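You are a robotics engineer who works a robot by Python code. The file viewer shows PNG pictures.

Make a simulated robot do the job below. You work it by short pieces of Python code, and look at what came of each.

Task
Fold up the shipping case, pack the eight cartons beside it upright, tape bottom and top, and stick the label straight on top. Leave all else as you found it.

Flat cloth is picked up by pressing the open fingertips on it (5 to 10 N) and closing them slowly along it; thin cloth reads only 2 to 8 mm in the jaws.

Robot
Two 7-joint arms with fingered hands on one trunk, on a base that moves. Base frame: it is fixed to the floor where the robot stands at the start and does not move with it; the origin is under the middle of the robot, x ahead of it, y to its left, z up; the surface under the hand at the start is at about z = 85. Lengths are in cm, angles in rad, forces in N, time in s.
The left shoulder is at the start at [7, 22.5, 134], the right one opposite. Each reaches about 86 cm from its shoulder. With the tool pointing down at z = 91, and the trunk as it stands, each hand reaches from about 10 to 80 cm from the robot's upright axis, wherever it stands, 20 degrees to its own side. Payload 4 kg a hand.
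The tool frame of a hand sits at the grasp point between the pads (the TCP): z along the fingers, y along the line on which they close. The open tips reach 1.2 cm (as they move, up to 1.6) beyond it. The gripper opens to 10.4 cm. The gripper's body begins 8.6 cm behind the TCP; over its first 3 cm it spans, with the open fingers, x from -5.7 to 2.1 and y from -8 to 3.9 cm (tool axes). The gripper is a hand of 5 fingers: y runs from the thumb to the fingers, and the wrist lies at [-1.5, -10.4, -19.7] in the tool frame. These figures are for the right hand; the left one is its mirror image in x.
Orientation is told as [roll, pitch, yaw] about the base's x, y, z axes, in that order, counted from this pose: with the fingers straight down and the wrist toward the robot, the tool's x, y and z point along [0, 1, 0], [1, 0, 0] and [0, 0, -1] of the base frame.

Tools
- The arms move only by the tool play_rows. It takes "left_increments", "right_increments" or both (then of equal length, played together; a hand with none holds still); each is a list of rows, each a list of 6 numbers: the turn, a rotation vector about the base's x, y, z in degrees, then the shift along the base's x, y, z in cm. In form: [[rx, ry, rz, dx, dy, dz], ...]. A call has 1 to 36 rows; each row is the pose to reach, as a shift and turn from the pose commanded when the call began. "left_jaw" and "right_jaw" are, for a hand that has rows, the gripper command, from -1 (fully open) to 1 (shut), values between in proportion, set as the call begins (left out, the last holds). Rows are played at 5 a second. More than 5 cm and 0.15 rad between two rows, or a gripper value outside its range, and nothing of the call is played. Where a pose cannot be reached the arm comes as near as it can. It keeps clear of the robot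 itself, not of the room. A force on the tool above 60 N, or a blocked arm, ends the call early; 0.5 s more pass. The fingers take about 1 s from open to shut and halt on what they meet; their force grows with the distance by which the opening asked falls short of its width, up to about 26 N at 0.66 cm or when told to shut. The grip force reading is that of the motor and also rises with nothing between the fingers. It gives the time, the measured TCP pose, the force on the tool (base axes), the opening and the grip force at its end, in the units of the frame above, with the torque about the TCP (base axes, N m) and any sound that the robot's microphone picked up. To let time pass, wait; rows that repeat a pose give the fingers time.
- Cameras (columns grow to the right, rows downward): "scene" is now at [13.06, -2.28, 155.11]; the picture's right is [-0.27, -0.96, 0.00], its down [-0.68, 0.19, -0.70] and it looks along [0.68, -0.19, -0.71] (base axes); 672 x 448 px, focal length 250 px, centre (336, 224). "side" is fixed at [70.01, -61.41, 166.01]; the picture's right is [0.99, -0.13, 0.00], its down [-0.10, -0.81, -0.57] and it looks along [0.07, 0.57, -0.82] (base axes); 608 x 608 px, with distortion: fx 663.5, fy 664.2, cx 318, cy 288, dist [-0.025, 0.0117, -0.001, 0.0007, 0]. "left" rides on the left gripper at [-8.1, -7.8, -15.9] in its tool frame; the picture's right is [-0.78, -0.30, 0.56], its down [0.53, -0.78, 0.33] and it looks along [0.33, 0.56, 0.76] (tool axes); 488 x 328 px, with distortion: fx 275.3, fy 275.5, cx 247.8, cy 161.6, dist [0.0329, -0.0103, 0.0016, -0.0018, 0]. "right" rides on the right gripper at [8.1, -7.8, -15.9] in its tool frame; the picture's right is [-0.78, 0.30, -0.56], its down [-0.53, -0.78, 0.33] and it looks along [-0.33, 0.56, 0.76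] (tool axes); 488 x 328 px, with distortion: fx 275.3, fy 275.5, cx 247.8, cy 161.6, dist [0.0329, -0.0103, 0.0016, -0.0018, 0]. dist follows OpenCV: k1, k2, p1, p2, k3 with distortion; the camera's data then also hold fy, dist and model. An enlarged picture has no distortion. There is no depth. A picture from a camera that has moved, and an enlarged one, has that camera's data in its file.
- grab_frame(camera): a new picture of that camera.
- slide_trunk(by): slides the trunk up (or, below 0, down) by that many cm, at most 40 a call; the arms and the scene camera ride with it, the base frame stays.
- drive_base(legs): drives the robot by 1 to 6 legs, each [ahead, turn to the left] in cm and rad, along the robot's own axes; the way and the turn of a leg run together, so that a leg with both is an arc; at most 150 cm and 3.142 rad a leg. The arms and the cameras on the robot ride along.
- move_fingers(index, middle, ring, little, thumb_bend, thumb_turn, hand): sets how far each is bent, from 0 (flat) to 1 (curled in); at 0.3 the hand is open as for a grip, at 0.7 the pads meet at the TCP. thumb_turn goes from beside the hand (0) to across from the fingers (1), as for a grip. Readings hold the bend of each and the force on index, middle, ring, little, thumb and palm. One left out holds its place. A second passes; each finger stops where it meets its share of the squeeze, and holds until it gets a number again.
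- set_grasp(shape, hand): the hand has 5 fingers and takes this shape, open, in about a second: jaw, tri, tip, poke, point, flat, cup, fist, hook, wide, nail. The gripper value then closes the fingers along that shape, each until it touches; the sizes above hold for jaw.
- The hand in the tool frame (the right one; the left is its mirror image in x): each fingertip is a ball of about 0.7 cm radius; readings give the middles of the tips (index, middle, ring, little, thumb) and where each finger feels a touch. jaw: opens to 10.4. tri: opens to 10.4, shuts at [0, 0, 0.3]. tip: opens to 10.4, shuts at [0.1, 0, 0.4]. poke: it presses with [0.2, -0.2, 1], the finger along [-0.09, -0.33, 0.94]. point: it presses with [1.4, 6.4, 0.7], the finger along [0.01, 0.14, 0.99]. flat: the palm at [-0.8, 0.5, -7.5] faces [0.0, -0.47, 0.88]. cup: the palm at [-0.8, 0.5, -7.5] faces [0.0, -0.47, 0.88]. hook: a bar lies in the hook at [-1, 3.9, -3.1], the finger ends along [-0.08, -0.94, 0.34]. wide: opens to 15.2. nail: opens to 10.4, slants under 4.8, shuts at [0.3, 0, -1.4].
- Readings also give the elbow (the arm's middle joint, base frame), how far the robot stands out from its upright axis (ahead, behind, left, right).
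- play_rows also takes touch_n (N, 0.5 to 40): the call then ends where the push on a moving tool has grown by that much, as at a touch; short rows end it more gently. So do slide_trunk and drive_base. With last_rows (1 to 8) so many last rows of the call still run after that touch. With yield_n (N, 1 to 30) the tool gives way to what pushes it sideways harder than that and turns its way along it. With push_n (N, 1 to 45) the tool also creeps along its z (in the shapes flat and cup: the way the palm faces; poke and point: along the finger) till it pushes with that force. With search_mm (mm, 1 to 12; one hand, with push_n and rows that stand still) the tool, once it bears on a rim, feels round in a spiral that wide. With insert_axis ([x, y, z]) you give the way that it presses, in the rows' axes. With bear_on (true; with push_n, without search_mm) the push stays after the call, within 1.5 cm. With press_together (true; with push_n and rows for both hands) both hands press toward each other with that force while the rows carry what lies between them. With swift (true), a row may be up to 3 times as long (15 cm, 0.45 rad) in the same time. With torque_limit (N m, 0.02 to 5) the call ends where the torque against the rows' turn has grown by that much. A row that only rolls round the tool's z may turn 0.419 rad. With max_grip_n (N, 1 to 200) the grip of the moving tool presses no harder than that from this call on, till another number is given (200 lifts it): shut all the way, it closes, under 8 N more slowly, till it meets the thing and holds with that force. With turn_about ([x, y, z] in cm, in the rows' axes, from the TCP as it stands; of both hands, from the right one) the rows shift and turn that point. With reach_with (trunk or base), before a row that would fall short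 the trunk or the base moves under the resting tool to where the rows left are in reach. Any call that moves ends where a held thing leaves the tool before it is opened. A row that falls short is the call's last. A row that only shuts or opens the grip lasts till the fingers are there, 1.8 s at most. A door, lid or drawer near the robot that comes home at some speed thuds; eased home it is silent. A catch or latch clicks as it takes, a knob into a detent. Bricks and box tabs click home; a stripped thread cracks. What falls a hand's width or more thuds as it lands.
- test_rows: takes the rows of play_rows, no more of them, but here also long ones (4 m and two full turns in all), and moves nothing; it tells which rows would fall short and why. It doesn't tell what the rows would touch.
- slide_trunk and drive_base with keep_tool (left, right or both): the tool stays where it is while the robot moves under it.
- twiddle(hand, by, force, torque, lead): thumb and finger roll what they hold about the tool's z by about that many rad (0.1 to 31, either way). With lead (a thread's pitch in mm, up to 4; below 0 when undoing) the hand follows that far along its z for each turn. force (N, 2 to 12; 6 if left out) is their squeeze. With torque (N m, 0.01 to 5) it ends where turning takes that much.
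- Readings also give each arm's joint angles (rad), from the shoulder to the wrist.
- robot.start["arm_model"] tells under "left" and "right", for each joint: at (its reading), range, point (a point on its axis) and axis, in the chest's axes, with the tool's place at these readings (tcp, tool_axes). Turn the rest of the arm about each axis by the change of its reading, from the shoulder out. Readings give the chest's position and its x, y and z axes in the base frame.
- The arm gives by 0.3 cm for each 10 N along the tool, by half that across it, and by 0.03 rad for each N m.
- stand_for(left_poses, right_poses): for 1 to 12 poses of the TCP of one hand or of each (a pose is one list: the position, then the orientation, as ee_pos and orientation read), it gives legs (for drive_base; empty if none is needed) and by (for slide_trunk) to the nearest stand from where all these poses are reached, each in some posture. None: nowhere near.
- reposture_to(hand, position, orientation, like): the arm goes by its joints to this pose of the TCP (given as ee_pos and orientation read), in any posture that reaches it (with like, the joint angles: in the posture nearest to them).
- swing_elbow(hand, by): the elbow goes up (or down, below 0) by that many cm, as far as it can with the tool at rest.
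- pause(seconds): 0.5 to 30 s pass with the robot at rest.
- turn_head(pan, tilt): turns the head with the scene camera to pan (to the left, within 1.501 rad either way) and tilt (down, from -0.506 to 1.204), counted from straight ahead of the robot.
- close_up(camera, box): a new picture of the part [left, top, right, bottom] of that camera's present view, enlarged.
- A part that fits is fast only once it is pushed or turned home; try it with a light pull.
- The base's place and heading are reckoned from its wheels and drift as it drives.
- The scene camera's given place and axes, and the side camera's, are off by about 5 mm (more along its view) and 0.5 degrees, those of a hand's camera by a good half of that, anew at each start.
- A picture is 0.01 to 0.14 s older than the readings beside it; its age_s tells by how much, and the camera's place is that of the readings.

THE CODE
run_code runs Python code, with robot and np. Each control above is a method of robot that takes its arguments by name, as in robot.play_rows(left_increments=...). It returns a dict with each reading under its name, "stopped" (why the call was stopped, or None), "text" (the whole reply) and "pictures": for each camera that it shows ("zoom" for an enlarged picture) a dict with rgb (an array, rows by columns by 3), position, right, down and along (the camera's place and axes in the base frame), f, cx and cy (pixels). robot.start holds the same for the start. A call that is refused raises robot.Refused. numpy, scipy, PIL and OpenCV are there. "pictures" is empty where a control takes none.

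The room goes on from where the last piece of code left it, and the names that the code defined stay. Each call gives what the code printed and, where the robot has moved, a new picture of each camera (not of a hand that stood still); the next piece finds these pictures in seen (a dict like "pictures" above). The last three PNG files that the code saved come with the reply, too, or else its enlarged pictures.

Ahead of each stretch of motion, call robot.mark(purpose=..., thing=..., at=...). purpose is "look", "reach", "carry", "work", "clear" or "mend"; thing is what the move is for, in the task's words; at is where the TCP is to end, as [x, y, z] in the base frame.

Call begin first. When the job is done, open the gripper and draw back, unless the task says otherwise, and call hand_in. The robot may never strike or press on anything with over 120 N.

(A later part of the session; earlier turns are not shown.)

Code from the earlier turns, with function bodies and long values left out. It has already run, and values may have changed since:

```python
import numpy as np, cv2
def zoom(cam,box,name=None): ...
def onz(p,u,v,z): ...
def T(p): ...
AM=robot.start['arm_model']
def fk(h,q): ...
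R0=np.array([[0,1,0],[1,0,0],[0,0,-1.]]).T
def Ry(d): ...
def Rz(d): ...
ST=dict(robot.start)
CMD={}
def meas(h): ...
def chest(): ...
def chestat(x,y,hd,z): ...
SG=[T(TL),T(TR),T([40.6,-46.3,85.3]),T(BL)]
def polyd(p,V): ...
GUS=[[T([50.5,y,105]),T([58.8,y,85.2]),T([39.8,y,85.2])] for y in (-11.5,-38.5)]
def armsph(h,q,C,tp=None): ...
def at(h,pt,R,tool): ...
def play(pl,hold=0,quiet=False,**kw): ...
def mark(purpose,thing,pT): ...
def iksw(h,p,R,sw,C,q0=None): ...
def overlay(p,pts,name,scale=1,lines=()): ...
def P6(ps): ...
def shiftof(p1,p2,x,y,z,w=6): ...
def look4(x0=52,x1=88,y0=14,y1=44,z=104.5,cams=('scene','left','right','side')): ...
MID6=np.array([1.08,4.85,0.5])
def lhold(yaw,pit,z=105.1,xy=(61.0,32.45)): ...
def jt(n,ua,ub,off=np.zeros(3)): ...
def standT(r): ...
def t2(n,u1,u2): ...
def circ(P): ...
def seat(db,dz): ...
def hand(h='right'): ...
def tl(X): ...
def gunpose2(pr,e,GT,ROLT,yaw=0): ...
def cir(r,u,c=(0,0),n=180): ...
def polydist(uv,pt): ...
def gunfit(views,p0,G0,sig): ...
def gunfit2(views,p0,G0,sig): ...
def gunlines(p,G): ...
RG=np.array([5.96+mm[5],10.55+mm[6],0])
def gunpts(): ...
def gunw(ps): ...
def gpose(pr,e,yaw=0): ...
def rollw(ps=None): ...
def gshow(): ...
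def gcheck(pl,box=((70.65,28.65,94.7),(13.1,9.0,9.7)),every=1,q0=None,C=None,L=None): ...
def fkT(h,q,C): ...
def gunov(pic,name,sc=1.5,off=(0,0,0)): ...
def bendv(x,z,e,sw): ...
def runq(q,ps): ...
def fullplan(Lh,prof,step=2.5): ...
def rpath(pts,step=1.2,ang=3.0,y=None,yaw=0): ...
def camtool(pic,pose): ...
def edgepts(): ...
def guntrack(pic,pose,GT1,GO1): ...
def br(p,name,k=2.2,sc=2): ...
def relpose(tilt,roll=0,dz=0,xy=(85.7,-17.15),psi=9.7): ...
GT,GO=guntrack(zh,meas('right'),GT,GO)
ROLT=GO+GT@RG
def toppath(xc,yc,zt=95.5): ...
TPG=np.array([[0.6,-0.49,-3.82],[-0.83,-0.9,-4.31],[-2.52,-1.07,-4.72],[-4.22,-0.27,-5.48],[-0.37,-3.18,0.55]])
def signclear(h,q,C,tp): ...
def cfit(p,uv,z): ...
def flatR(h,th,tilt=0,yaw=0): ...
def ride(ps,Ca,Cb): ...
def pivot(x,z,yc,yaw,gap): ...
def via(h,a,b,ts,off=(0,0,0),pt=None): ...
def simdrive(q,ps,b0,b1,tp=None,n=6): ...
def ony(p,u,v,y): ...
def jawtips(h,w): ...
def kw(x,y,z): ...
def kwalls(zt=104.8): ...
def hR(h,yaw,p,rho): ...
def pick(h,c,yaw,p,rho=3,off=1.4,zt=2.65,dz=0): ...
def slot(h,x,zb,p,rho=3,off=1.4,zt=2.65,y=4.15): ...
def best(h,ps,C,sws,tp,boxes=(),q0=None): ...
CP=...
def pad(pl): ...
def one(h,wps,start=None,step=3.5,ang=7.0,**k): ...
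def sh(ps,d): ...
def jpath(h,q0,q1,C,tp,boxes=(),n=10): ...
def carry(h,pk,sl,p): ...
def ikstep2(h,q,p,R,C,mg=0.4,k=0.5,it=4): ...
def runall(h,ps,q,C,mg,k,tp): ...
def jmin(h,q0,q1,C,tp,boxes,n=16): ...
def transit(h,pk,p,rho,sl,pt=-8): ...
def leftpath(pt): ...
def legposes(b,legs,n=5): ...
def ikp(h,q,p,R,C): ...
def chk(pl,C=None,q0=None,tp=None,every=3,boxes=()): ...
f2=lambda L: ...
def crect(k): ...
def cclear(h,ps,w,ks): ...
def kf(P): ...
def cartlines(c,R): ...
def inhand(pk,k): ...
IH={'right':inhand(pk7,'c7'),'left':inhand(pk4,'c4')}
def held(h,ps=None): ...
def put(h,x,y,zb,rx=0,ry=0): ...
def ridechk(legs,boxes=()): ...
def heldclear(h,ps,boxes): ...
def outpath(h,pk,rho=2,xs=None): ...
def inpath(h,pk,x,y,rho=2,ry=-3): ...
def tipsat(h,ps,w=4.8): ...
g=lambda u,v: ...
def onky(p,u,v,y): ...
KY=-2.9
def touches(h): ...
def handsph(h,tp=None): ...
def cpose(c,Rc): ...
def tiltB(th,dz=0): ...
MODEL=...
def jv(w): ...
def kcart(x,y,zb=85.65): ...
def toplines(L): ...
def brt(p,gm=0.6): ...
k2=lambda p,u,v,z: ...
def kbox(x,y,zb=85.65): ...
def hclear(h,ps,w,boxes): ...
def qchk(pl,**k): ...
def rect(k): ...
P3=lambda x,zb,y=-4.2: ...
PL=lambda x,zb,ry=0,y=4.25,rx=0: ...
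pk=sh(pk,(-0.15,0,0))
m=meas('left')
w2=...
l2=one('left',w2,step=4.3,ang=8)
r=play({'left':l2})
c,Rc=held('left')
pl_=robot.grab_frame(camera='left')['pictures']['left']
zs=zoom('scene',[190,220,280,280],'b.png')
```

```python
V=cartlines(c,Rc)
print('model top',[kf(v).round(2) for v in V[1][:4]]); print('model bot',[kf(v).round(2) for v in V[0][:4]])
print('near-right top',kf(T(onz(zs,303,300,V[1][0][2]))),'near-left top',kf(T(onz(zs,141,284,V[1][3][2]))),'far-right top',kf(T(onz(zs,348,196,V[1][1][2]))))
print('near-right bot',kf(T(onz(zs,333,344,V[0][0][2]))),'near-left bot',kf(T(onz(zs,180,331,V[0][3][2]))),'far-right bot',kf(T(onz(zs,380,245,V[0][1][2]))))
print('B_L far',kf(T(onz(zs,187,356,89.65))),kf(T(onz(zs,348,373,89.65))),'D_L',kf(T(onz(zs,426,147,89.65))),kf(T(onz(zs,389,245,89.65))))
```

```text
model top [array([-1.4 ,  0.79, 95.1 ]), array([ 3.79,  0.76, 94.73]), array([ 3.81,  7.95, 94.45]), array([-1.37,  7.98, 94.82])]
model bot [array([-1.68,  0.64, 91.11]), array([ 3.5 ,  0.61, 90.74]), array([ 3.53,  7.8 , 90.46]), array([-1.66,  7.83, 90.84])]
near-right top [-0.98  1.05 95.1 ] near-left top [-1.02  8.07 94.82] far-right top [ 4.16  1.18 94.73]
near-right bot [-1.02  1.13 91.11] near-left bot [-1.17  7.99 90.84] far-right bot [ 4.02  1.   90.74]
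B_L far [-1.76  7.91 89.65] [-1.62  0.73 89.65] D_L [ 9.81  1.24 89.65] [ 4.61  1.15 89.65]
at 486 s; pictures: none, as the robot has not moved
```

```python
for x,zb,ry in [(1.1,89.6,3),(1.2,88.8,0),(2.5,88.6,-3),(4.85,88.6,-3),(2.0,88.5,-3),(1.8,87,-3),(1.8,85.6,-2)]:
    ps=PL(x,zb,ry,4.3,-2); print(x,zb,hclear('left',ps,4.7,kwalls()+[kbox(-4.65,4.3),kbox(6.8 if zb>88.7 else max(x+5.1,10.1 if zb<88.55 else 0),4.5)]))
l3=one('left',[PL(1.1,89.6,3,4.3,-2),PL(1.25,88.8,0,4.3,-2),PL(2.5,88.6,-3,4.3,-2),PL(4.85,88.6,-3,4.3,-2)],step=0.8,ang=3)
r=play({'left':l3},touch_n=3.5); print(kf(held('left')[0]))
```

```text
1.1 89.6 [(7.11, 2), (4.4, 14), (0.55, 20), (3.43, 0), (2.29, 13), (1.18, 9)]
1.2 88.8 [(6.03, 2), (4.5, 14), (0.54, 20), (2.42, 0), (1.39, 13), (0.56, 9)]
2.5 88.6 [(6.31, 2), (3.41, 14), (0.53, 20), (1.94, 0), (1.8, 13), (0.55, 9)]
4.85 88.6 [(8.6, 2), (1.06, 14), (0.53, 20), (1.94, 0), (3.83, 13), (0.55, 9)]
2.0 88.5 [(5.8, 2), (3.91, 14), (0.53, 20), (1.85, 0), (1.38, 13), (1.65, 9)]
1.8 87 [(5.36, 2), (4.11, 14), (0.53, 20), (0.66, 0), (0.47, 13), (0.39, 15)]
1.8 85.6 [(5.62, 2), (4.04, 14), (0.53, 20), (-0.01, 0), (0.48, 13), (-0.2, 15)]
["left joints allow a turn about the tool's z of: [0.698, -1.396]", 'stops so far: 2']
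left p [78.13 33.68 91.46] rpy [ 3.  2. -1.] F [-1.5 -0.2 -0.3] Tq [-0.02 -0.    0.01] w 4.47 ff [5.4, 2.5, 0.4, 0.1, 9.7, 0.0] elb [ 39.  31. 118.] q [ 0.63  0.19 -0.71  0.98  0.54 -0.81 -0.1 ]
[ 4.71  4.43 90.62]
at 489 s; pictures: scene, left, side
```

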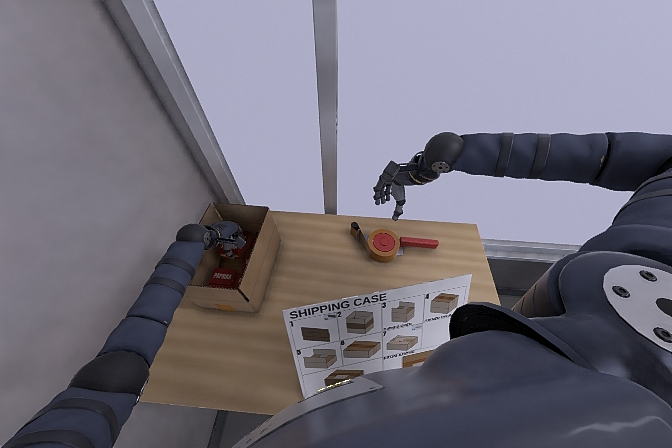

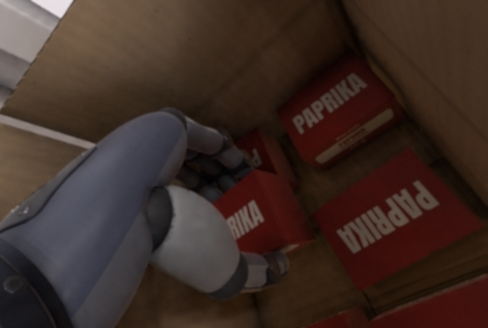

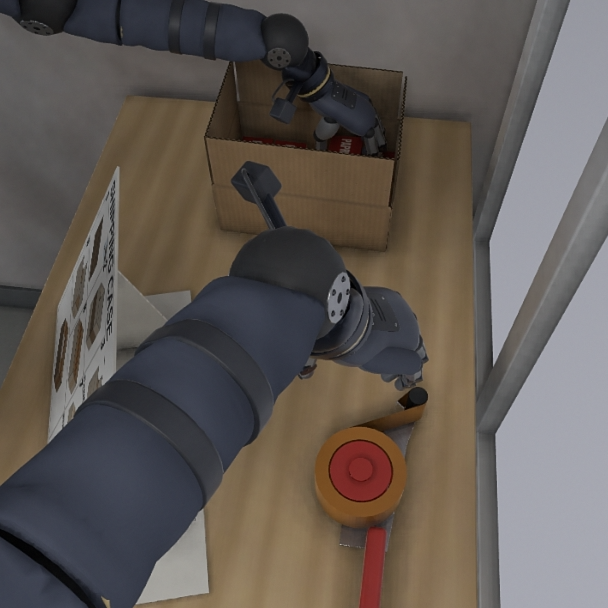

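```python
l4=one('left',[PL(2.0,88.5,-3,4.3,-2),PL(1.6,87.5,-3,4.3,-2),PL(1.55,85.6,-2,4.3,-2)],step=0.8,ang=3)
r=play({'left':l4},touch_n=3); print(kf(held('left')[0]))
```

```text
STOPPED: stopped in row 9 (left hand): the force on the tool changed by as much as was asked; the commanded pose now lies on the row's line, as far along as the tool got
["left joints allow a turn about the tool's z of: [0.873, -1.396]", 'stops so far: 2', "stopped in row 9 (left hand): the force on the tool changed by as much as was asked; the commanded pose now lies on the row's line, as far along as the tool got"]
left p [74.97 33.7  88.84] rpy [ 3.  4. -1.] F [ 1.   0.4 -0.2] Tq [ 0.09  0.   -0.01] w 4.4 ff [6.0, 3.2, 0.8, 1.0, 10.0, 0.0] elb [ 36.  32. 117.] q [ 0.55  0.23 -0.7   1.03  0.53 -0.79 -0.1 ]
[ 1.54  4.29 88.01]
at 492 s; pictures: scene, left, side
```

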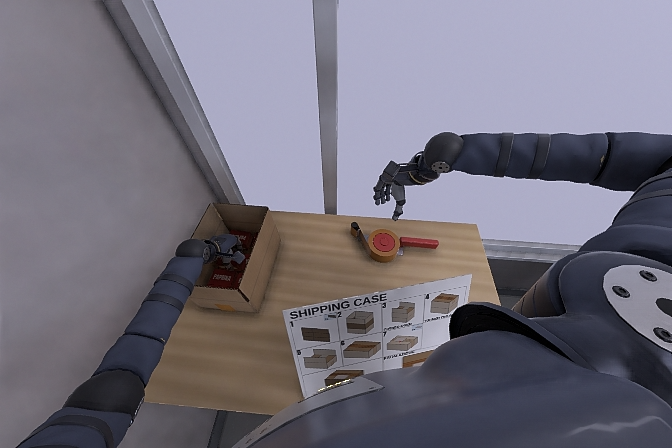

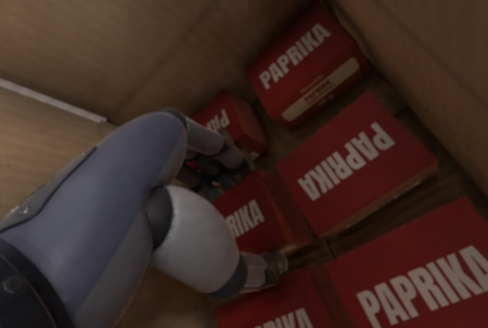

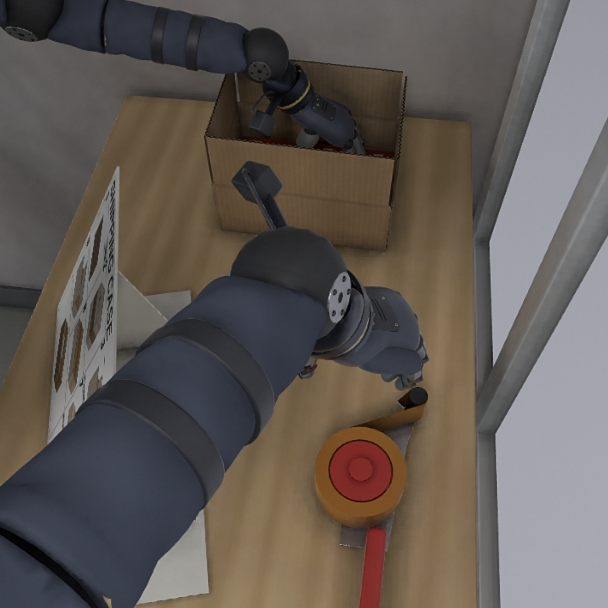

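```python
cur=CMD['left']
up=one('left',[sh(cur,(0,0,4)),(kw(0.5,2.4,100),hR('left',-3,2,2)),(kw(-1,2.4,107.5),hR('left',-3,-2,2))],step=4)
mark('clear','carton',up[-1][0])
r=play({'left':[cur,cur]+up},left_jaw=jv(5.5))
pl_=robot.grab_frame(camera='left')['pictures']['left']
overlay(brt(pl_),[],'a.png',2)
zs=zoom('scene',[170,200,290,320],'b.png')
```

```text
["left joints allow a turn about the tool's z of: [2.967, -1.92]", 'stops so far: 2']
left p [ 72.03  33.5  107.44] rpy [ 2. -2. -3.] F [-0.2  0.   0.3] Tq [-0.02 -0.01  0.02] w 5.54 ff [0.0, 0.1, 0.1, 0.0, 0.1, 0.0] elb [ 31.  37. 119.] q [ 0.53  0.45 -0.59  1.71  0.59 -1.21  0.07]
at 494 s; pictures: scene, left, side, a.png, b.png
```

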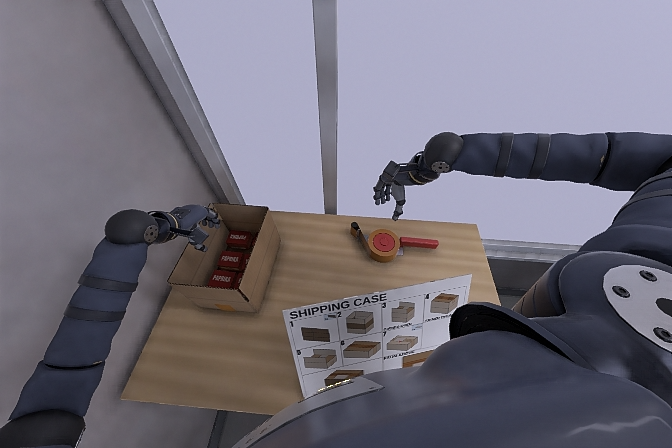

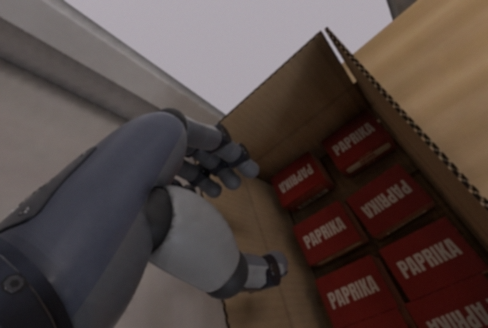

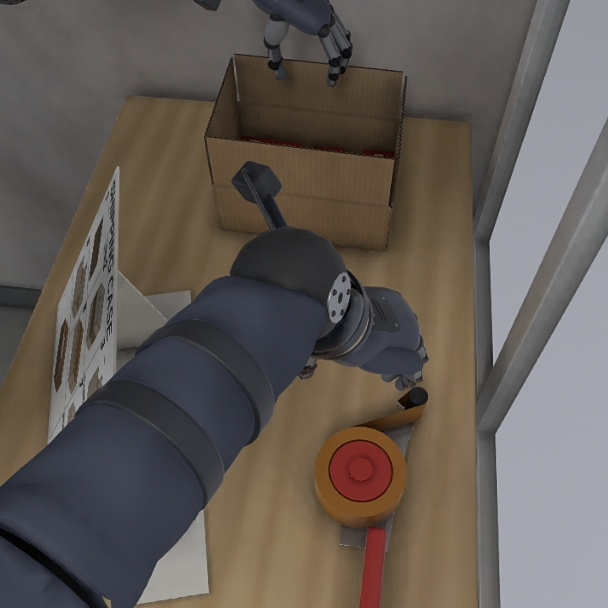

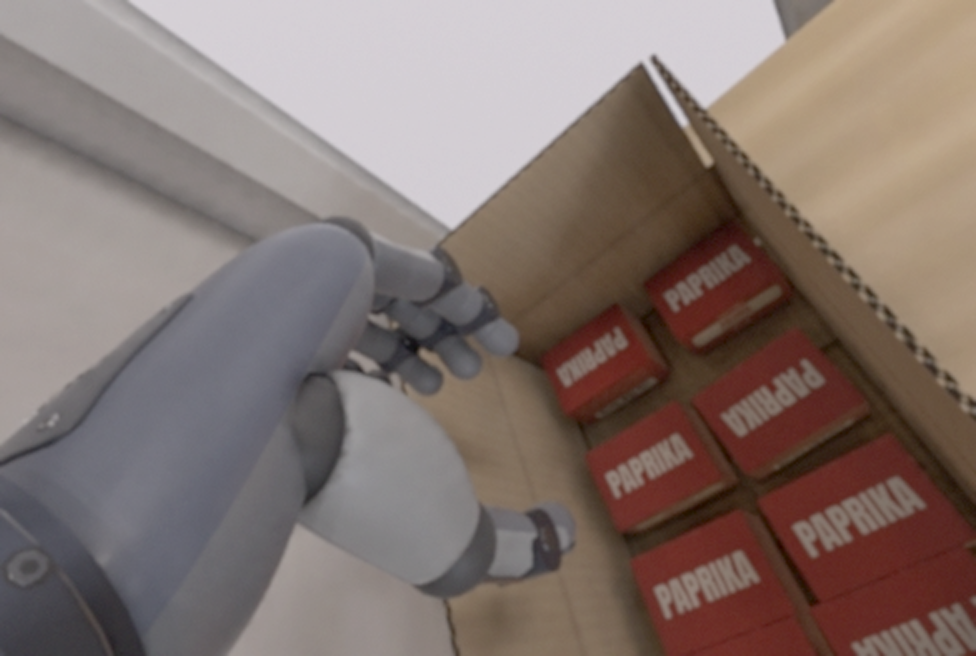

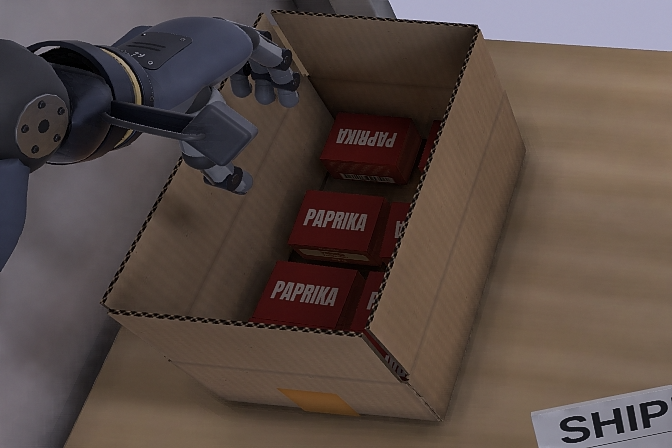

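```python
import linecache,re
ks=sorted([k for k in linecache.cache if re.fullmatch(r'code\d+',str(k))],key=lambda k:int(k[4:]))
print(len(ks),ks[:3],ks[-3:])
SRC={int(k[4:]):''.join(linecache.cache[k][2]) for k in ks}
for i,s in SRC.items():
    if i<235 and re.search(r'\bplay\(|robot\.(drive_base|move_fingers|set_grasp|swing_elbow|reposture_to|slide_trunk)|repos\(',s):
        m=re.findall(r"mark\('(\w+)','([^']+)'",s)
        print(i,len(s),m,re.findall(r'robot\.(drive_base|move_fingers|set_grasp|swing_elbow|reposture_to|slide_trunk)',s))
```

```text
287 ['code0', 'code1', 'code2'] ['code284', 'code285', 'code286']
11 6436 [] []
13 295 [('reach', 'shipping case')] ['slide_trunk', 'drive_base']
15 897 [] ['reposture_to']
16 454 [('reach', 'shipping case')] ['swing_elbow', 'set_grasp']
17 287 [] []
35 150 [('work', 'shipping case')] []
38 335 [('mend', 'shipping case')] ['set_grasp']
41 474 [('reach', 'shipping case')] []
43 170 [] []
52 213 [('reach', 'shipping case')] []
54 675 [('work', 'shipping case')] []
60 447 [('reach', 'shipping case')] []
64 393 [('mend', 'shipping case')] []
67 410 [('carry', 'shipping case')] ['swing_elbow']
68 97 [] []
70 780 [('reach', 'shipping case')] []
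77 811 [('work', 'shipping case'), ('clear', 'shipping case')] []
80 422 [('reach', 'shipping case')] ['swing_elbow']
81 273 [] []
82 526 [('carry', 'shipping case')] []
96 339 [('reach', 'tape gun')] ['drive_base']
99 1005 [('work', 'shipping case bottom flaps')] []
100 642 [('work', 'shipping case bottom flaps')] []
102 453 [('reach', 'tape gun')] ['set_grasp']
111 338 [('reach', 'tape gun')] ['set_grasp']
112 311 [] []
113 329 [('carry', 'tape gun')] ['move_fingers']
115 175 [] []
117 358 [] ['set_grasp']
121 477 [('mend', 'tape gun handle')] ['move_fingers']
123 195 [] ['move_fingers']
126 449 [] ['move_fingers']
129 313 [] ['move_fingers']
138 361 [('carry', 'tape gun')] []
139 490 [] []
141 376 [] []
142 385 [] []
146 535 [] ['swing_elbow']
148 926 [] []
149 356 [] []
150 390 [] []
152 339 [] []
153 281 [] []
157 632 [('mend', 'tape leg on the near wall')] []
158 506 [] []
159 373 [('work', 'cut the tape')] []
163 729 [('carry', 'tape gun')] []
164 709 [] []
167 553 [('clear', 'tape gun')] ['move_fingers']
168 347 [] ['move_fingers']
178 186 [('reach', 'shipping case')] []
179 525 [('reach', 'shipping case')] ['move_fingers', 'move_fingers', 'drive_base']
181 696 [('reach', 'shipping case')] ['swing_elbow']
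182 567 [('work', 'shipping case')] []
184 308 [('work', 'shipping case')] []
187 627 [('carry', 'shipping case')] []
198 638 [('clear', 'shipping case'), ('reach', 'carton')] ['set_grasp']
202 707 [('reach', 'carton')] ['swing_elbow']
203 718 [('reach', 'carton')] []
213 399 [('reach', 'carton')] []
215 429 [('reach', 'carton')] []
216 637 [('carry', 'carton')] []
218 596 [('carry', 'carton')] []
220 431 [('clear', 'carton')] []
221 389 [('reach', 'carton')] []
223 786 [('reach', 'carton'), ('carry', 'carton')] []
225 812 [('carry', 'carton')] []
226 583 [] []
227 1467 [('clear', 'carton')] []
229 368 [('carry', 'carton')] ['drive_base']
232 998 [('carry', 'carton')] []
234 942 [('reach', 'carton')] []
at 494 s; pictures: none, as the robot has not moved
```

```python
print('TPG',TPG); print('GT',GT.round(3),'GO',GO.round(2),'RG',RG,'ROLT',ROLT.round(2)); print(ST['robot x, y, heading'],chest())
```

```text
TPG [[ 0.6  -0.49 -3.82]
 [-0.83 -0.9  -4.31]
 [-2.52 -1.07 -4.72]
 [-4.22 -0.27 -5.48]
 [-0.37 -3.18  0.55]]
GT [[-0.44  0.85  0.29]
 [ 0.86  0.49 -0.14]
 [-0.26  0.19 -0.95]] GO [10.64  2.86 -3.53] RG [ 5.92 10.47  0.  ] ROLT [16.91 13.11 -3.15]
[25.62, -12.23, 0.257] (array([ 27.54,  -5.75, 143.75]), array([[ 0.88, -0.48,  0.  ],
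       [ 0.48,  0.88, -0.  ],
       [-0.  ,  0.  ,  1.  ]]))
at 494 s; pictures: none, as the robot has not moved
```

```python
print(np.array(AM['right']['range']).round(2)); print(np.array(AM['left']['range']).round(2))
ZT0=95.9
def kg(x,z,e,y=0): return gpose(kw(x,y,z),e,KY)
KEY={'far':kg(14.4,ZT0-5.5,83),'fedge':kg(13.3,ZT0+1.2,76),'f7':kg(6.3,ZT0+1.2,66),'mid':kg(-3,ZT0+1.2,47),'nedge':kg(-13.3,ZT0+1.2,31),'near':kg(-14.4,ZT0-6,31),'cut':kg(-14.4,ZT0-6,57)}
for k,ps in KEY.items(): print(k,ps[0].round(0),(ps[0]+ps[1]@[-1.5,-10.4,-19.7]).round(0))
def signc(P,r): return (np.min([polyd(P,SG)]+[polyd(P,g) for g in GUS],0)-r).min()
for st in [(27.5,-5.75,28.8),(27.5,-5.75,45),(22,0,40),(18,3.5,39),(24,7.5,35)]:
    C=chestat(*st,143.75); print('==',st)
    for k,ps in KEY.items():
        o=[]
        for sw in (70,90,110):
            b=None
            for q0 in ([1.2,0.8,-1.4,1.9,-1.5,0.7,0.6],[1.3,0.6,-1.5,0.8,-0.6,1.1,-0.3],[1.2,0.5,-1.8,2.2,0.2,-1.0,-1.2]):
                q,er=iksw('right',*ps,sw,C,q0)
                if b is None or er<b[1]-1e-3: b=(q,er)
                if er<1e-3: break
            q,er=b; P,r_=armsph('right',q,C,TPG); o.append('e%.2f s%2.0f %s'%(er,signc(P,r_),q.round(1)))
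        print('  ',k,' | '.join(o))
```

```text
[[-1.15  2.97]
 [-0.4   2.57]
 [-2.57  2.57]
 [ 0.03  2.51]
 [-2.86  2.86]
 [-2.01  2.01]
 [-3.    3.  ]]
[[-1.15  2.97]
 [-0.4   2.57]
 [-2.57  2.57]
 [ 0.03  2.51]
 [-2.86  2.86]
 [-2.01  2.01]
 [-3.    3.  ]]
far [ 90.  36. 111.] [ 90.  16. 121.]
fedge [ 86.  36. 118.] [ 86.  17. 128.]
f7 [ 75.  37. 117.] [ 73.  17. 128.]
mid [ 60.  38. 115.] [ 54.  18. 125.]
nedge [ 45.  38. 111.] [ 37.  19. 119.]
near [ 44.  38. 104.] [ 36.  19. 112.]
cut [ 52.  38. 109.] [ 48.  19. 120.]
== (27.5, -5.75, 28.8)
   far e0.00 s17 [ 1.2 -0.1 -1.3  0.3 -0.8  0.9 -0.5] | e0.00 s18 [ 1.2 -0.1 -1.6  0.3 -0.4  0.9 -0.5] | e0.00 s19 [ 1.3 -0.1 -2.   0.3 -0.   0.9 -0.6]
   fedge e0.00 s18 [ 1.2  0.2 -1.3  1.  -1.2  0.7  0.1] | e0.00 s21 [ 1.3  0.2 -1.6  1.  -0.8  0.5 -0.1] | e0.00 s24 [ 1.5  0.2 -2.   1.  -0.2  0.4 -0.4]
   f7 e0.00 s16 [ 1.1  0.3 -1.4  1.4 -2.   0.6  0.8] | e0.00 s21 [ 1.3  0.3 -1.7  1.4 -2.   0.3  1. ] | e0.00 s23 [ 1.5  0.2 -2.   1.4 -2.2  0.1  1.5]
   mid e0.00 s10 [ 1.   0.1 -1.6  1.7  0.2 -0.9 -1.7] | e0.00 s11 [ 1.3  0.  -1.9  1.7  0.2 -0.8 -1.3] | e0.00 s12 [ 1.5 -0.1 -2.1  1.7  0.1 -0.8 -1. ]
   nedge e0.00 s 7 [ 0.9 -0.3 -1.9  1.6 -0.1 -1.2 -1.5] | e0.01 s 9 [ 1.1 -0.4 -2.1  1.6  0.  -1.2 -1.3] | e0.06 s 9 [ 1.2 -0.4 -2.1  1.6  0.1 -1.2 -1.2]
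   near e0.00 s 3 [ 0.8 -0.3 -2.1  1.3 -0.2 -1.1 -1.4] | e0.03 s 5 [ 1.  -0.4 -2.2  1.4 -0.1 -1.1 -1.3] | e0.07 s 5 [ 1.  -0.4 -2.2  1.4 -0.1 -1.1 -1.2]
   cut e0.00 s 5 [ 1.  -0.1 -1.8  1.6  0.1 -0.8 -1.4] | e0.00 s 7 [ 1.2 -0.1 -2.   1.6  0.1 -0.8 -1. ] | e0.00 s 7 [ 1.4 -0.3 -2.2  1.6  0.  -0.8 -0.7]
== (27.5, -5.75, 45)
   far e0.00 s17 [ 1.   0.6 -1.1  1.  -1.1  0.7 -0.1] | e0.00 s20 [ 1.1  0.6 -1.5  1.  -0.6  0.6 -0.3] | e0.00 s23 [ 1.3  0.6 -1.9  1.  -0.   0.5 -0.6]
   fedge e0.00 s18 [ 1.   0.7 -1.1  1.4 -1.5  0.6  0.3] | e0.00 s23 [ 1.3  0.7 -1.6  1.4 -1.1  0.4  0.2] | e0.00 s26 [ 1.5  0.7 -2.   1.4 -0.3  0.2 -0.3]
   f7 e0.00 s17 [ 0.9  0.6 -1.2  1.7 -2.3  0.6  1. ] | e0.00 s22 [ 1.3  0.7 -1.6  1.7 -2.4  0.4  1.4] | e0.00 s23 [ 1.6  0.6 -2.1  1.7  0.3 -0.3 -1. ]
   mid e0.00 s10 [ 1.   0.4 -1.6  1.9  0.1 -1.  -1.6] | e0.00 s12 [ 1.3  0.3 -1.9  1.9  0.1 -1.  -1.2] | e0.00 s12 [ 1.5  0.2 -2.2  1.9  0.1 -1.  -0.9]
   nedge e0.00 s 6 [ 1.  -0.1 -1.9  1.7 -0.2 -1.4 -1.5] | e0.00 s10 [ 1.2 -0.2 -2.1  1.7  0.  -1.4 -1.2] | e0.00 s10 [ 1.4 -0.3 -2.3  1.7  0.2 -1.4 -0.9]
   near e0.00 s 2 [ 0.9 -0.1 -2.   1.5 -0.3 -1.3 -1.3] | e0.00 s 6 [ 1.1 -0.2 -2.2  1.5 -0.1 -1.3 -1.1] | e0.00 s 9 [ 1.2 -0.4 -2.4  1.5  0.1 -1.3 -0.8]
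   cut e0.00 s 5 [ 0.9  0.2 -1.7  1.8 -0.1 -1.  -1.3] | e0.00 s 7 [ 1.2  0.1 -2.   1.8 -0.  -1.  -0.9] | e0.00 s 7 [ 1.4  0.  -2.2  1.8 -0.  -1.  -0.6]
== (22, 0, 40)
   far e0.00 s16 [ 1.   0.5 -1.1  0.8 -0.9  0.9 -0.3] | e0.00 s18 [ 1.2  0.5 -1.5  0.8 -0.5  0.8 -0.4] | e0.00 s21 [ 1.3  0.5 -1.9  0.8 -0.1  0.7 -0.6]
   fedge e0.00 s17 [ 1.   0.6 -1.1  1.2 -1.3  0.7  0.1] | e0.00 s21 [ 1.3  0.7 -1.5  1.2 -0.8  0.6 -0.1] | e0.00 s25 [ 1.5  0.7 -2.   1.2 -0.2  0.4 -0.5]
   f7 e0.00 s14 [ 0.9  0.7 -1.1  1.7 -1.9  0.6  0.6] | e0.00 s21 [ 1.2  0.7 -1.6  1.7 -1.9  0.3  0.8] | e0.00 s23 [ 1.6  0.7 -2.1  1.7 -2.3  0.1  1.5]
   mid e0.00 s10 [ 0.9  0.5 -1.5  2.   0.2 -0.9 -1.7] | e0.00 s11 [ 1.2  0.5 -1.8  2.   0.1 -0.8 -1.3] | e0.00 s12 [ 1.5  0.4 -2.2  2.  -0.  -0.8 -0.9]
   nedge e0.00 s 6 [ 0.9  0.1 -1.9  1.9 -0.2 -1.4 -1.5] | e0.00 s10 [ 1.2 -0.  -2.1  1.9 -0.1 -1.4 -1.2] | e0.00 s10 [ 1.4 -0.2 -2.3  1.9  0.1 -1.4 -0.9]
   near e0.00 s 2 [ 0.9  0.1 -2.   1.7 -0.3 -1.3 -1.4] | e0.00 s 6 [ 1.1 -0.1 -2.2  1.7 -0.2 -1.3 -1.1] | e0.00 s 9 [ 1.3 -0.2 -2.4  1.7 -0.  -1.4 -0.8]
   cut e0.00 s 5 [ 0.9  0.4 -1.7  1.9 -0.  -0.9 -1.4] | e0.00 s 7 [ 1.2  0.3 -2.   1.9 -0.1 -0.9 -1. ] | e0.00 s 7 [ 1.4  0.2 -2.3  1.9 -0.1 -0.9 -0.6]
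== (18, 3.5, 39)
   far e0.00 s15 [ 1.1  0.4 -1.1  0.5 -0.9  1.  -0.5] | e0.00 s17 [ 1.2  0.5 -1.5  0.5 -0.5  1.  -0.6] | e0.00 s19 [ 1.3  0.4 -1.9  0.5 -0.1  1.  -0.7]
   fedge e0.00 s16 [ 1.   0.7 -1.1  1.1 -1.1  0.8 -0.1] | e0.00 s20 [ 1.3  0.7 -1.5  1.1 -0.7  0.7 -0.3] | e0.00 s24 [ 1.5  0.7 -2.   1.1 -0.2  0.6 -0.6]
   f7 e0.00 s12 [ 0.9  0.7 -1.1  1.6 -1.7  0.6  0.4] | e0.00 s20 [ 1.2  0.8 -1.6  1.6 -1.5  0.4  0.4] | e0.00 s23 [ 1.6  0.8 -2.   1.6 -0.9  0.1  0. ]
   mid e0.00 s 9 [ 0.8  0.6 -1.4  2.   0.2 -0.8 -1.9] | e0.00 s11 [ 1.2  0.6 -1.8  2.   0.1 -0.7 -1.4] | e0.00 s12 [ 1.5  0.5 -2.2  2.  -0.1 -0.7 -1. ]
   nedge e0.00 s 6 [ 0.9  0.3 -1.9  2.  -0.3 -1.3 -1.6] | e0.00 s10 [ 1.2  0.2 -2.1  2.  -0.2 -1.4 -1.2] | e0.00 s10 [ 1.4 -0.  -2.3  2.  -0.1 -1.4 -0.9]
   near e0.00 s 2 [ 0.8  0.2 -2.   1.8 -0.4 -1.2 -1.4] | e0.00 s 5 [ 1.1  0.1 -2.2  1.8 -0.3 -1.3 -1.1] | e0.00 s 9 [ 1.3 -0.1 -2.4  1.8 -0.1 -1.4 -0.9]
   cut e0.00 s 5 [ 0.8  0.5 -1.6  2.   0.  -0.8 -1.5] | e0.00 s 7 [ 1.1  0.5 -1.9  2.  -0.1 -0.8 -1.1] | e0.00 s 7 [ 1.4  0.3 -2.3  2.  -0.2 -0.8 -0.7]
== (24, 7.5, 35)
   far e0.00 s15 [ 0.9  0.6 -1.1  1.  -1.   0.9 -0.2] | e0.00 s19 [ 1.1  0.6 -1.5  1.  -0.6  0.7 -0.4] | e0.00 s22 [ 1.3  0.6 -1.9  1.  -0.1  0.7 -0.7]
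   fedge e0.00 s16 [ 0.9  0.7 -1.1  1.4 -1.3  0.7  0.1] | e0.00 s21 [ 1.2  0.8 -1.5  1.4 -0.9  0.5 -0.1] | e0.00 s26 [ 1.5  0.7 -2.   1.4 -0.2  0.4 -0.5]
   f7 e0.00 s13 [ 0.8  0.8 -1.1  1.8 -2.   0.6  0.6] | e0.00 s21 [ 1.2  0.8 -1.6  1.8 -2.   0.3  0.9] | e0.00 s23 [ 1.6  0.8 -2.1  1.8 -2.6  0.1  1.7]
   mid e0.00 s10 [ 0.9  0.6 -1.5  2.2  0.1 -0.9 -1.7] | e0.00 s11 [ 1.2  0.6 -1.9  2.2 -0.  -0.9 -1.3] | e0.00 s12 [ 1.5  0.4 -2.2  2.2 -0.1 -0.9 -0.9]
   nedge e0.00 s 6 [ 0.9  0.1 -2.   2.1 -0.3 -1.5 -1.4] | e0.00 s10 [ 1.2 -0.1 -2.2  2.1 -0.1 -1.5 -1.1] | e0.00 s10 [ 1.4 -0.3 -2.4  2.1  0.  -1.6 -0.8]
   near e0.00 s 2 [ 0.9  0.1 -2.2  1.9 -0.4 -1.4 -1.3] | e0.00 s 7 [ 1.1 -0.1 -2.4  1.9 -0.2 -1.5 -1. ] | e0.00 s 9 [ 1.2 -0.3 -2.5  1.9 -0.1 -1.5 -0.8]
   cut e0.00 s 5 [ 0.9  0.4 -1.8  2.1 -0.1 -0.9 -1.3] | e0.00 s 7 [ 1.2  0.3 -2.1  2.1 -0.2 -1.  -1. ] | e0.00 s 7 [ 1.4  0.2 -2.3  2.1 -0.2 -1.  -0.6]
at 494 s; pictures: none, as the robot has not moved
```

```python
print([l for l in ST['text'].split('\n') if 'stands' in l])
TPL=jawtips('left',8.3)
def Lhold2(x,y,yaw,z=ZT0+0.65,p=1): return at('left',kw(x,y,z),Rz(KY+yaw)@Ry(p)@R0,MID6)
def ikb(h,ps,sw,C,q0s):
    b=None
    for q0 in q0s:
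        q,er=iksw(h,*ps,sw,C,q0)
        if b is None or er<b[1]-1e-3: b=(q,er)
        if er<1e-3: break
    return b
Q0R=([1.2,0.3,-2.0,1.9,-0.1,-1.2,-1.1],[1.3,0.6,-1.5,0.8,-0.6,1.1,-0.3])
def evalstand(st,Lh,swr=105,swl=(35,55)):
    C=chestat(*st,143.75); o='%s '%(st,)
    RS=[]
    for k in ('far','mid','nedge','near','cut'):
        q,er=ikb('right',KEY[k],swr,C,Q0R if k!='far' else Q0R[::-1]); P,r_=armsph('right',q,C,TPG); G=gunw(KEY[k])
        RS.append((np.r_[P,G],np.r_[r_,np.zeros(len(G))]))
        if k=='far': o+='far e%.2f q4 %.1f '%(er,q[3])
        if k=='near': o+='near e%.2f q2 %.2f q3 %.2f q6 %.2f s%.0f '%(er,q[1],q[2],q[5],signc(P,r_))
    for sw in swl:
        q,er=ikb('left',Lh,sw,C,([0.4,0.4,-0.6,1.2,1.0,-0.8,-0.8],)); P,r_=armsph('left',q,C,TPL)
        d=[(np.linalg.norm(P[:,None]-A[None],axis=2)-r_[:,None]-ra[None]).min() for A,ra in RS[1:]]
        o+='| L%d e%.2f q2 %.2f q4 %.1f w%.0f d%s '%(sw,er,q[1],q[3],(54.5-P[:,1]-r_).min(),np.round(d,0))
    print(o)
Lh=Lhold2(-2.5,6.0,-54)
for st in [(27.5,-5.75,45),(27.5,-5.75,55),(24,-7.7,45),(24,-3,45),(22,0,40),(22,0,48),(18,3.5,39),(18,3.5,46),(20,5,42)]: evalstand(st,Lh)
```

```text
['stands out: [65.0, 27.0, 43.7, 61.6]']
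(27.5, -5.75, 45) far e0.00 q4 1.0 near e0.00 q2 -0.35 q3 -2.36 q6 -1.34 s9 | L35 e0.00 q2 -0.03 q4 0.3 w1 d[ 1.  4. 10.  3.] | L55 e0.00 q2 0.01 q4 0.3 w1 d[ 1.  4. 10.  3.] 
(27.5, -5.75, 55) far e0.00 q4 1.2 near e0.00 q2 -0.21 q3 -2.35 q6 -1.46 s9 | L35 e0.12 q2 -0.25 q4 0.1 w3 d[0. 4. 8. 0.] | L55 e0.12 q2 -0.24 q4 0.1 w3 d[0. 4. 8. 0.] 
(24, -7.7, 45) far e0.00 q4 0.7 near e0.00 q2 -0.27 q3 -2.32 q6 -1.24 s8 | L35 e0.11 q2 -0.10 q4 0.1 w3 d[0. 4. 8. 0.] | L55 e0.11 q2 -0.09 q4 0.1 w3 d[0. 4. 8. 0.] 
(24, -3, 45) far e0.00 q4 0.9 near e0.00 q2 -0.22 q3 -2.37 q6 -1.37 s9 | L35 e0.03 q2 -0.15 q4 0.1 w1 d[1. 5. 9. 2.] | L55 e0.03 q2 -0.14 q4 0.1 w1 d[1. 5. 9. 2.] 
(22, 0, 40) far e0.00 q4 0.8 near e0.00 q2 -0.20 q3 -2.39 q6 -1.35 s9 | L35 e0.00 q2 -0.03 q4 0.5 w1 d[ 1.  4. 10.  3.] | L55 e0.00 q2 0.02 q4 0.5 w1 d[ 1.  5. 10.  3.] 
(22, 0, 48) far e0.00 q4 1.0 near e0.00 q2 -0.10 q3 -2.39 q6 -1.45 s9 | L35 e0.07 q2 -0.26 q4 0.1 w2 d[1. 5. 9. 1.] | L55 e0.07 q2 -0.24 q4 0.1 w2 d[1. 5. 9. 1.] 
(18, 3.5, 39) far e0.00 q4 0.5 near e0.00 q2 -0.05 q3 -2.39 q6 -1.34 s9 | L35 e0.02 q2 -0.19 q4 0.1 w1 d[1. 6. 9. 2.] | L55 e0.02 q2 -0.17 q4 0.1 w1 d[1. 6. 9. 2.] 
(18, 3.5, 46) far e0.00 q4 0.8 near e0.00 q2 0.04 q3 -2.40 q6 -1.43 s9 | L35 e0.11 q2 -0.30 q4 0.1 w2 d[0. 5. 8. 1.] | L55 e0.11 q2 -0.29 q4 0.1 w2 d[0. 5. 8. 1.] 
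(20, 5, 42) far e0.00 q4 0.9 near e0.00 q2 -0.07 q3 -2.44 q6 -1.46 s9 | L35 e0.00 q2 -0.16 q4 0.4 w1 d[ 1.  5. 10.  3.] | L55 e0.00 q2 -0.12 q4 0.4 w1 d[ 1.  5. 10.  3.]
at 494 s; pictures: none, as the robot has not moved
```

```python
def kpath(pts,step=1.2,ang=3.0,y=0,dyaw=0):
    P=np.array(pts,float); seg=np.maximum(np.linalg.norm(np.diff(P[:,:2],axis=0),axis=1)/step,np.abs(np.diff(P[:,2]))/ang); s=np.r_[0,np.cumsum(seg)]
    N=int(np.ceil(s[-1])); t=np.arange(1,N+1)/N*s[-1]
    return [gpose(kw(np.interp(a,s,P[:,0]),y,np.interp(a,s,P[:,1])),np.interp(a,s,P[:,2]),KY+dyaw) for a in t]
PROF=[(6.3,ZT0+1.2,68),(1.5,ZT0+1.2,60),(-2.5,ZT0+1.2,49),(-7.5,ZT0+1.2,37),(-13,ZT0+1.2,32),(-14.4,ZT0,31),(-14.4,ZT0-6,31),(-14.4,ZT0-6,57)]
RP_=kpath(PROF,step=2,ang=5)
def rcloud(C,sw=105):
    q=np.array([1.3,0.7,-1.8,1.6,0.3,-0.3,-1.0]); A=[];Rr=[]; sg=99; q2=9
    for ps in RP_:
        q,er=iksw('right',*ps,sw,C,q); P,r_=armsph('right',q,C,TPG); G=gunw(ps); A.append(np.r_[P,G]); Rr.append(np.r_[r_,np.zeros(len(G))]); sg=min(sg,signc(P,r_)); q2=min(q2,q[1])
    return np.vstack(A),np.concatenate(Rr),sg,q2
def lpose(x,y,yaw,p,rho,w,z=ZT0+0.65):
    R=hR('left',KY+yaw,p,rho); tp=jawtips('left',w); i=int(np.argmin((tp@R.T)[:4,2]))
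    return at('left',kw(x,y,z),R,tp[i]),tp,i
from scipy.spatial import cKDTree
def lsearch(st,zc=143.75,top=6):
    C=chestat(*st,zc); A,ra,sg,q2=rcloud(C); S=armsph('left',np.array(ST['left_joint angles']),C)[0][0]; out=[]
    for w in (1.0,4.5,8.3):
     for yaw in (-45,-55,-65,-75):
      for p in (0,8,16):
       for rho in (-6,0,8):
        for x in (-10,-7,-4):
         for y in (6.5,7.6):
            ps,tp,i=lpose(x,y,yaw,p,rho,w); hs,hr=handsph('left',tp); P=hs@ps[1].T+ps[0]
            W=ps[0]+ps[1]@np.array([1.5,-10.4,-19.7]); reach=np.linalg.norm(W-S)
            if reach>62.5: continue
            wl=54.5-W[1]-4
            if wl<2.5: continue
            d=(np.linalg.norm(P[:,None]-A[None],axis=2)-hr[:,None]-ra[None]).min()
            out.append((round(d,1),round(wl,1),round(reach,1),w,yaw,p,rho,x,y,i))
    out.sort(reverse=True); print('==',st,zc,'sign %.1f q2 %.2f'%(sg,q2))
    for o in out[:top]:
        ps,tp,i=lpose(o[7],o[8],o[4],o[5],o[6],o[3]); s=''
        for sw in (30,55):
            q,er=ikb('left',ps,sw,C,([0.4,0.4,-0.6,1.2,1.0,-0.8,-0.8],)); P,r_=armsph('left',q,C,tp)
            s+=' | e%.2f q %s w%.1f d%.1f'%(er,q.round(1),(54.5-P[:,1]-r_).min(),(np.linalg.norm(P[:18,None]-A[None],axis=2)-r_[:18,None]-ra[None]).min())
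        print('  ',[float(v) for v in o],s)
pp,RR,P,Ax=fk('left',np.array(ST['left_joint angles'])); print('arm',np.linalg.norm(P[3]-P[1])+np.linalg.norm(P[5]-P[3]))
lsearch((22,0,40)); lsearch((27.5,-5.75,45),top=3); lsearch((21,3,38),141)
```

```text
arm 64.12637060319909
== (22, 0, 40) 143.75 sign 6.9 q2 -0.19
   [1.6, 3.7, 62.2, 8.3, -65.0, 16.0, 8.0, -4.0, 7.6, 0.0]  | e0.00 q [ 0.9 -0.1 -0.7  0.6  0.9 -1.3 -1.6] w3.9 d2.4 | e0.00 q [ 1.   0.  -1.1  0.6  1.2 -1.2 -1.5] w3.9 d3.4
   [1.5, 2.9, 61.3, 8.3, -75.0, 16.0, 8.0, -7.0, 7.6, 0.0]  | e0.00 q [ 0.9  0.  -0.6  0.7  0.9 -1.4 -1.7] w3.1 d2.6 | e0.00 q [ 1.   0.1 -1.1  0.7  1.3 -1.3 -1.6] w3.1 d4.3
   [1.5, 2.8, 58.9, 8.3, -75.0, 16.0, 8.0, -10.0, 7.6, 0.0]  | e0.00 q [ 0.8  0.1 -0.6  0.9  0.9 -1.5 -1.7] w2.9 d2.4 | e0.00 q [ 0.9  0.2 -1.   0.9  1.2 -1.3 -1.6] w2.9 d4.9
   [1.4, 3.6, 59.8, 8.3, -65.0, 16.0, 8.0, -7.0, 7.6, 0.0]  | e0.00 q [ 0.8  0.  -0.6  0.9  0.8 -1.4 -1.5] w3.7 d2.0 | e0.00 q [ 0.9  0.2 -1.1  0.9  1.2 -1.2 -1.4] w3.7 d4.1
   [1.3, 3.4, 57.5, 8.3, -65.0, 16.0, 8.0, -10.0, 7.6, 0.0]  | e0.00 q [ 0.7  0.1 -0.6  1.   0.8 -1.4 -1.5] w3.6 d1.9 | e0.00 q [ 0.9  0.3 -1.   1.   1.2 -1.3 -1.3] w3.6 d4.5
   [1.1, 3.4, 61.6, 4.5, -55.0, 8.0, 8.0, -4.0, 7.6, 0.0]  | e0.00 q [ 0.9 -0.  -0.6  0.7  1.  -1.2 -1.5] w3.6 d1.5 | e0.00 q [ 1.   0.1 -1.1  0.7  1.3 -1.1 -1.4] w3.6 d3.2
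== (27.5, -5.75, 45) 143.75 sign 6.9 q2 -0.34
   [1.6, 3.7, 62.3, 8.3, -65.0, 16.0, 8.0, -4.0, 7.6, 0.0]  | e0.00 q [ 0.9 -0.  -0.6  0.6  0.9 -1.3 -1.7] w3.9 d1.4 | e0.00 q [ 1.   0.1 -1.   0.6  1.3 -1.2 -1.6] w3.9 d2.5
   [1.5, 2.9, 61.6, 8.3, -75.0, 16.0, 8.0, -7.0, 7.6, 0.0]  | e0.00 q [ 0.9  0.  -0.6  0.7  0.9 -1.4 -1.9] w3.1 d1.6 | e0.00 q [ 1.   0.1 -1.   0.7  1.3 -1.3 -1.8] w3.1 d3.3
   [1.5, 2.8, 59.4, 8.3, -75.0, 16.0, 8.0, -10.0, 7.6, 0.0]  | e0.00 q [ 0.8  0.1 -0.6  0.9  0.9 -1.5 -1.8] w2.9 d0.9 | e0.00 q [ 0.9  0.2 -1.   0.9  1.2 -1.3 -1.7] w2.9 d3.6
== (21, 3, 38) 141 sign 6.9 q2 -0.15
   [1.6, 3.7, 60.2, 8.3, -65.0, 16.0, 8.0, -4.0, 7.6, 0.0]  | e0.00 q [ 0.9 -0.  -0.7  0.8  0.8 -1.4 -1.4] w3.9 d1.7 | e0.00 q [ 1.   0.1 -1.1  0.8  1.2 -1.2 -1.3] w3.9 d4.0
   [1.6, 3.1, 61.7, 8.3, -75.0, 16.0, 8.0, -4.0, 7.6, 0.0]  | e0.00 q [ 0.9 -0.1 -0.7  0.7  0.9 -1.4 -1.6] w3.2 d2.5 | e0.00 q [ 1.1  0.  -1.1  0.7  1.3 -1.3 -1.6] w3.2 d4.2
   [1.5, 2.9, 59.1, 8.3, -75.0, 16.0, 8.0, -7.0, 7.6, 0.0]  | e0.00 q [ 0.8  0.  -0.6  0.9  0.9 -1.5 -1.6] w3.1 d2.0 | e0.00 q [ 1.   0.2 -1.1  0.9  1.2 -1.3 -1.5] w3.1 d5.0
   [1.5, 2.8, 56.7, 8.3, -75.0, 16.0, 8.0, -10.0, 7.6, 0.0]  | e0.00 q [ 0.8  0.1 -0.6  1.1  0.8 -1.5 -1.5] w2.9 d2.2 | e0.00 q [ 0.9  0.3 -1.   1.1  1.2 -1.3 -1.4] w2.4 d5.4
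   [1.4, 3.6, 57.6, 8.3, -65.0, 16.0, 8.0, -7.0, 7.6, 0.0]  | e0.00 q [ 0.8  0.1 -0.6  1.   0.8 -1.5 -1.4] w3.7 d1.5 | e0.00 q [ 0.9  0.2 -1.1  1.   1.2 -1.3 -1.3] w3.3 d4.6
   [1.3, 3.4, 55.2, 8.3, -65.0, 16.0, 8.0, -10.0, 7.6, 0.0]  | e0.00 q [ 0.7  0.1 -0.6  1.2  0.8 -1.5 -1.3] w3.6 d1.9 | e0.00 q [ 0.9  0.3 -1.   1.2  1.1 -1.3 -1.2] w1.9 d4.9
at 494 s; pictures: none, as the robot has not moved
```

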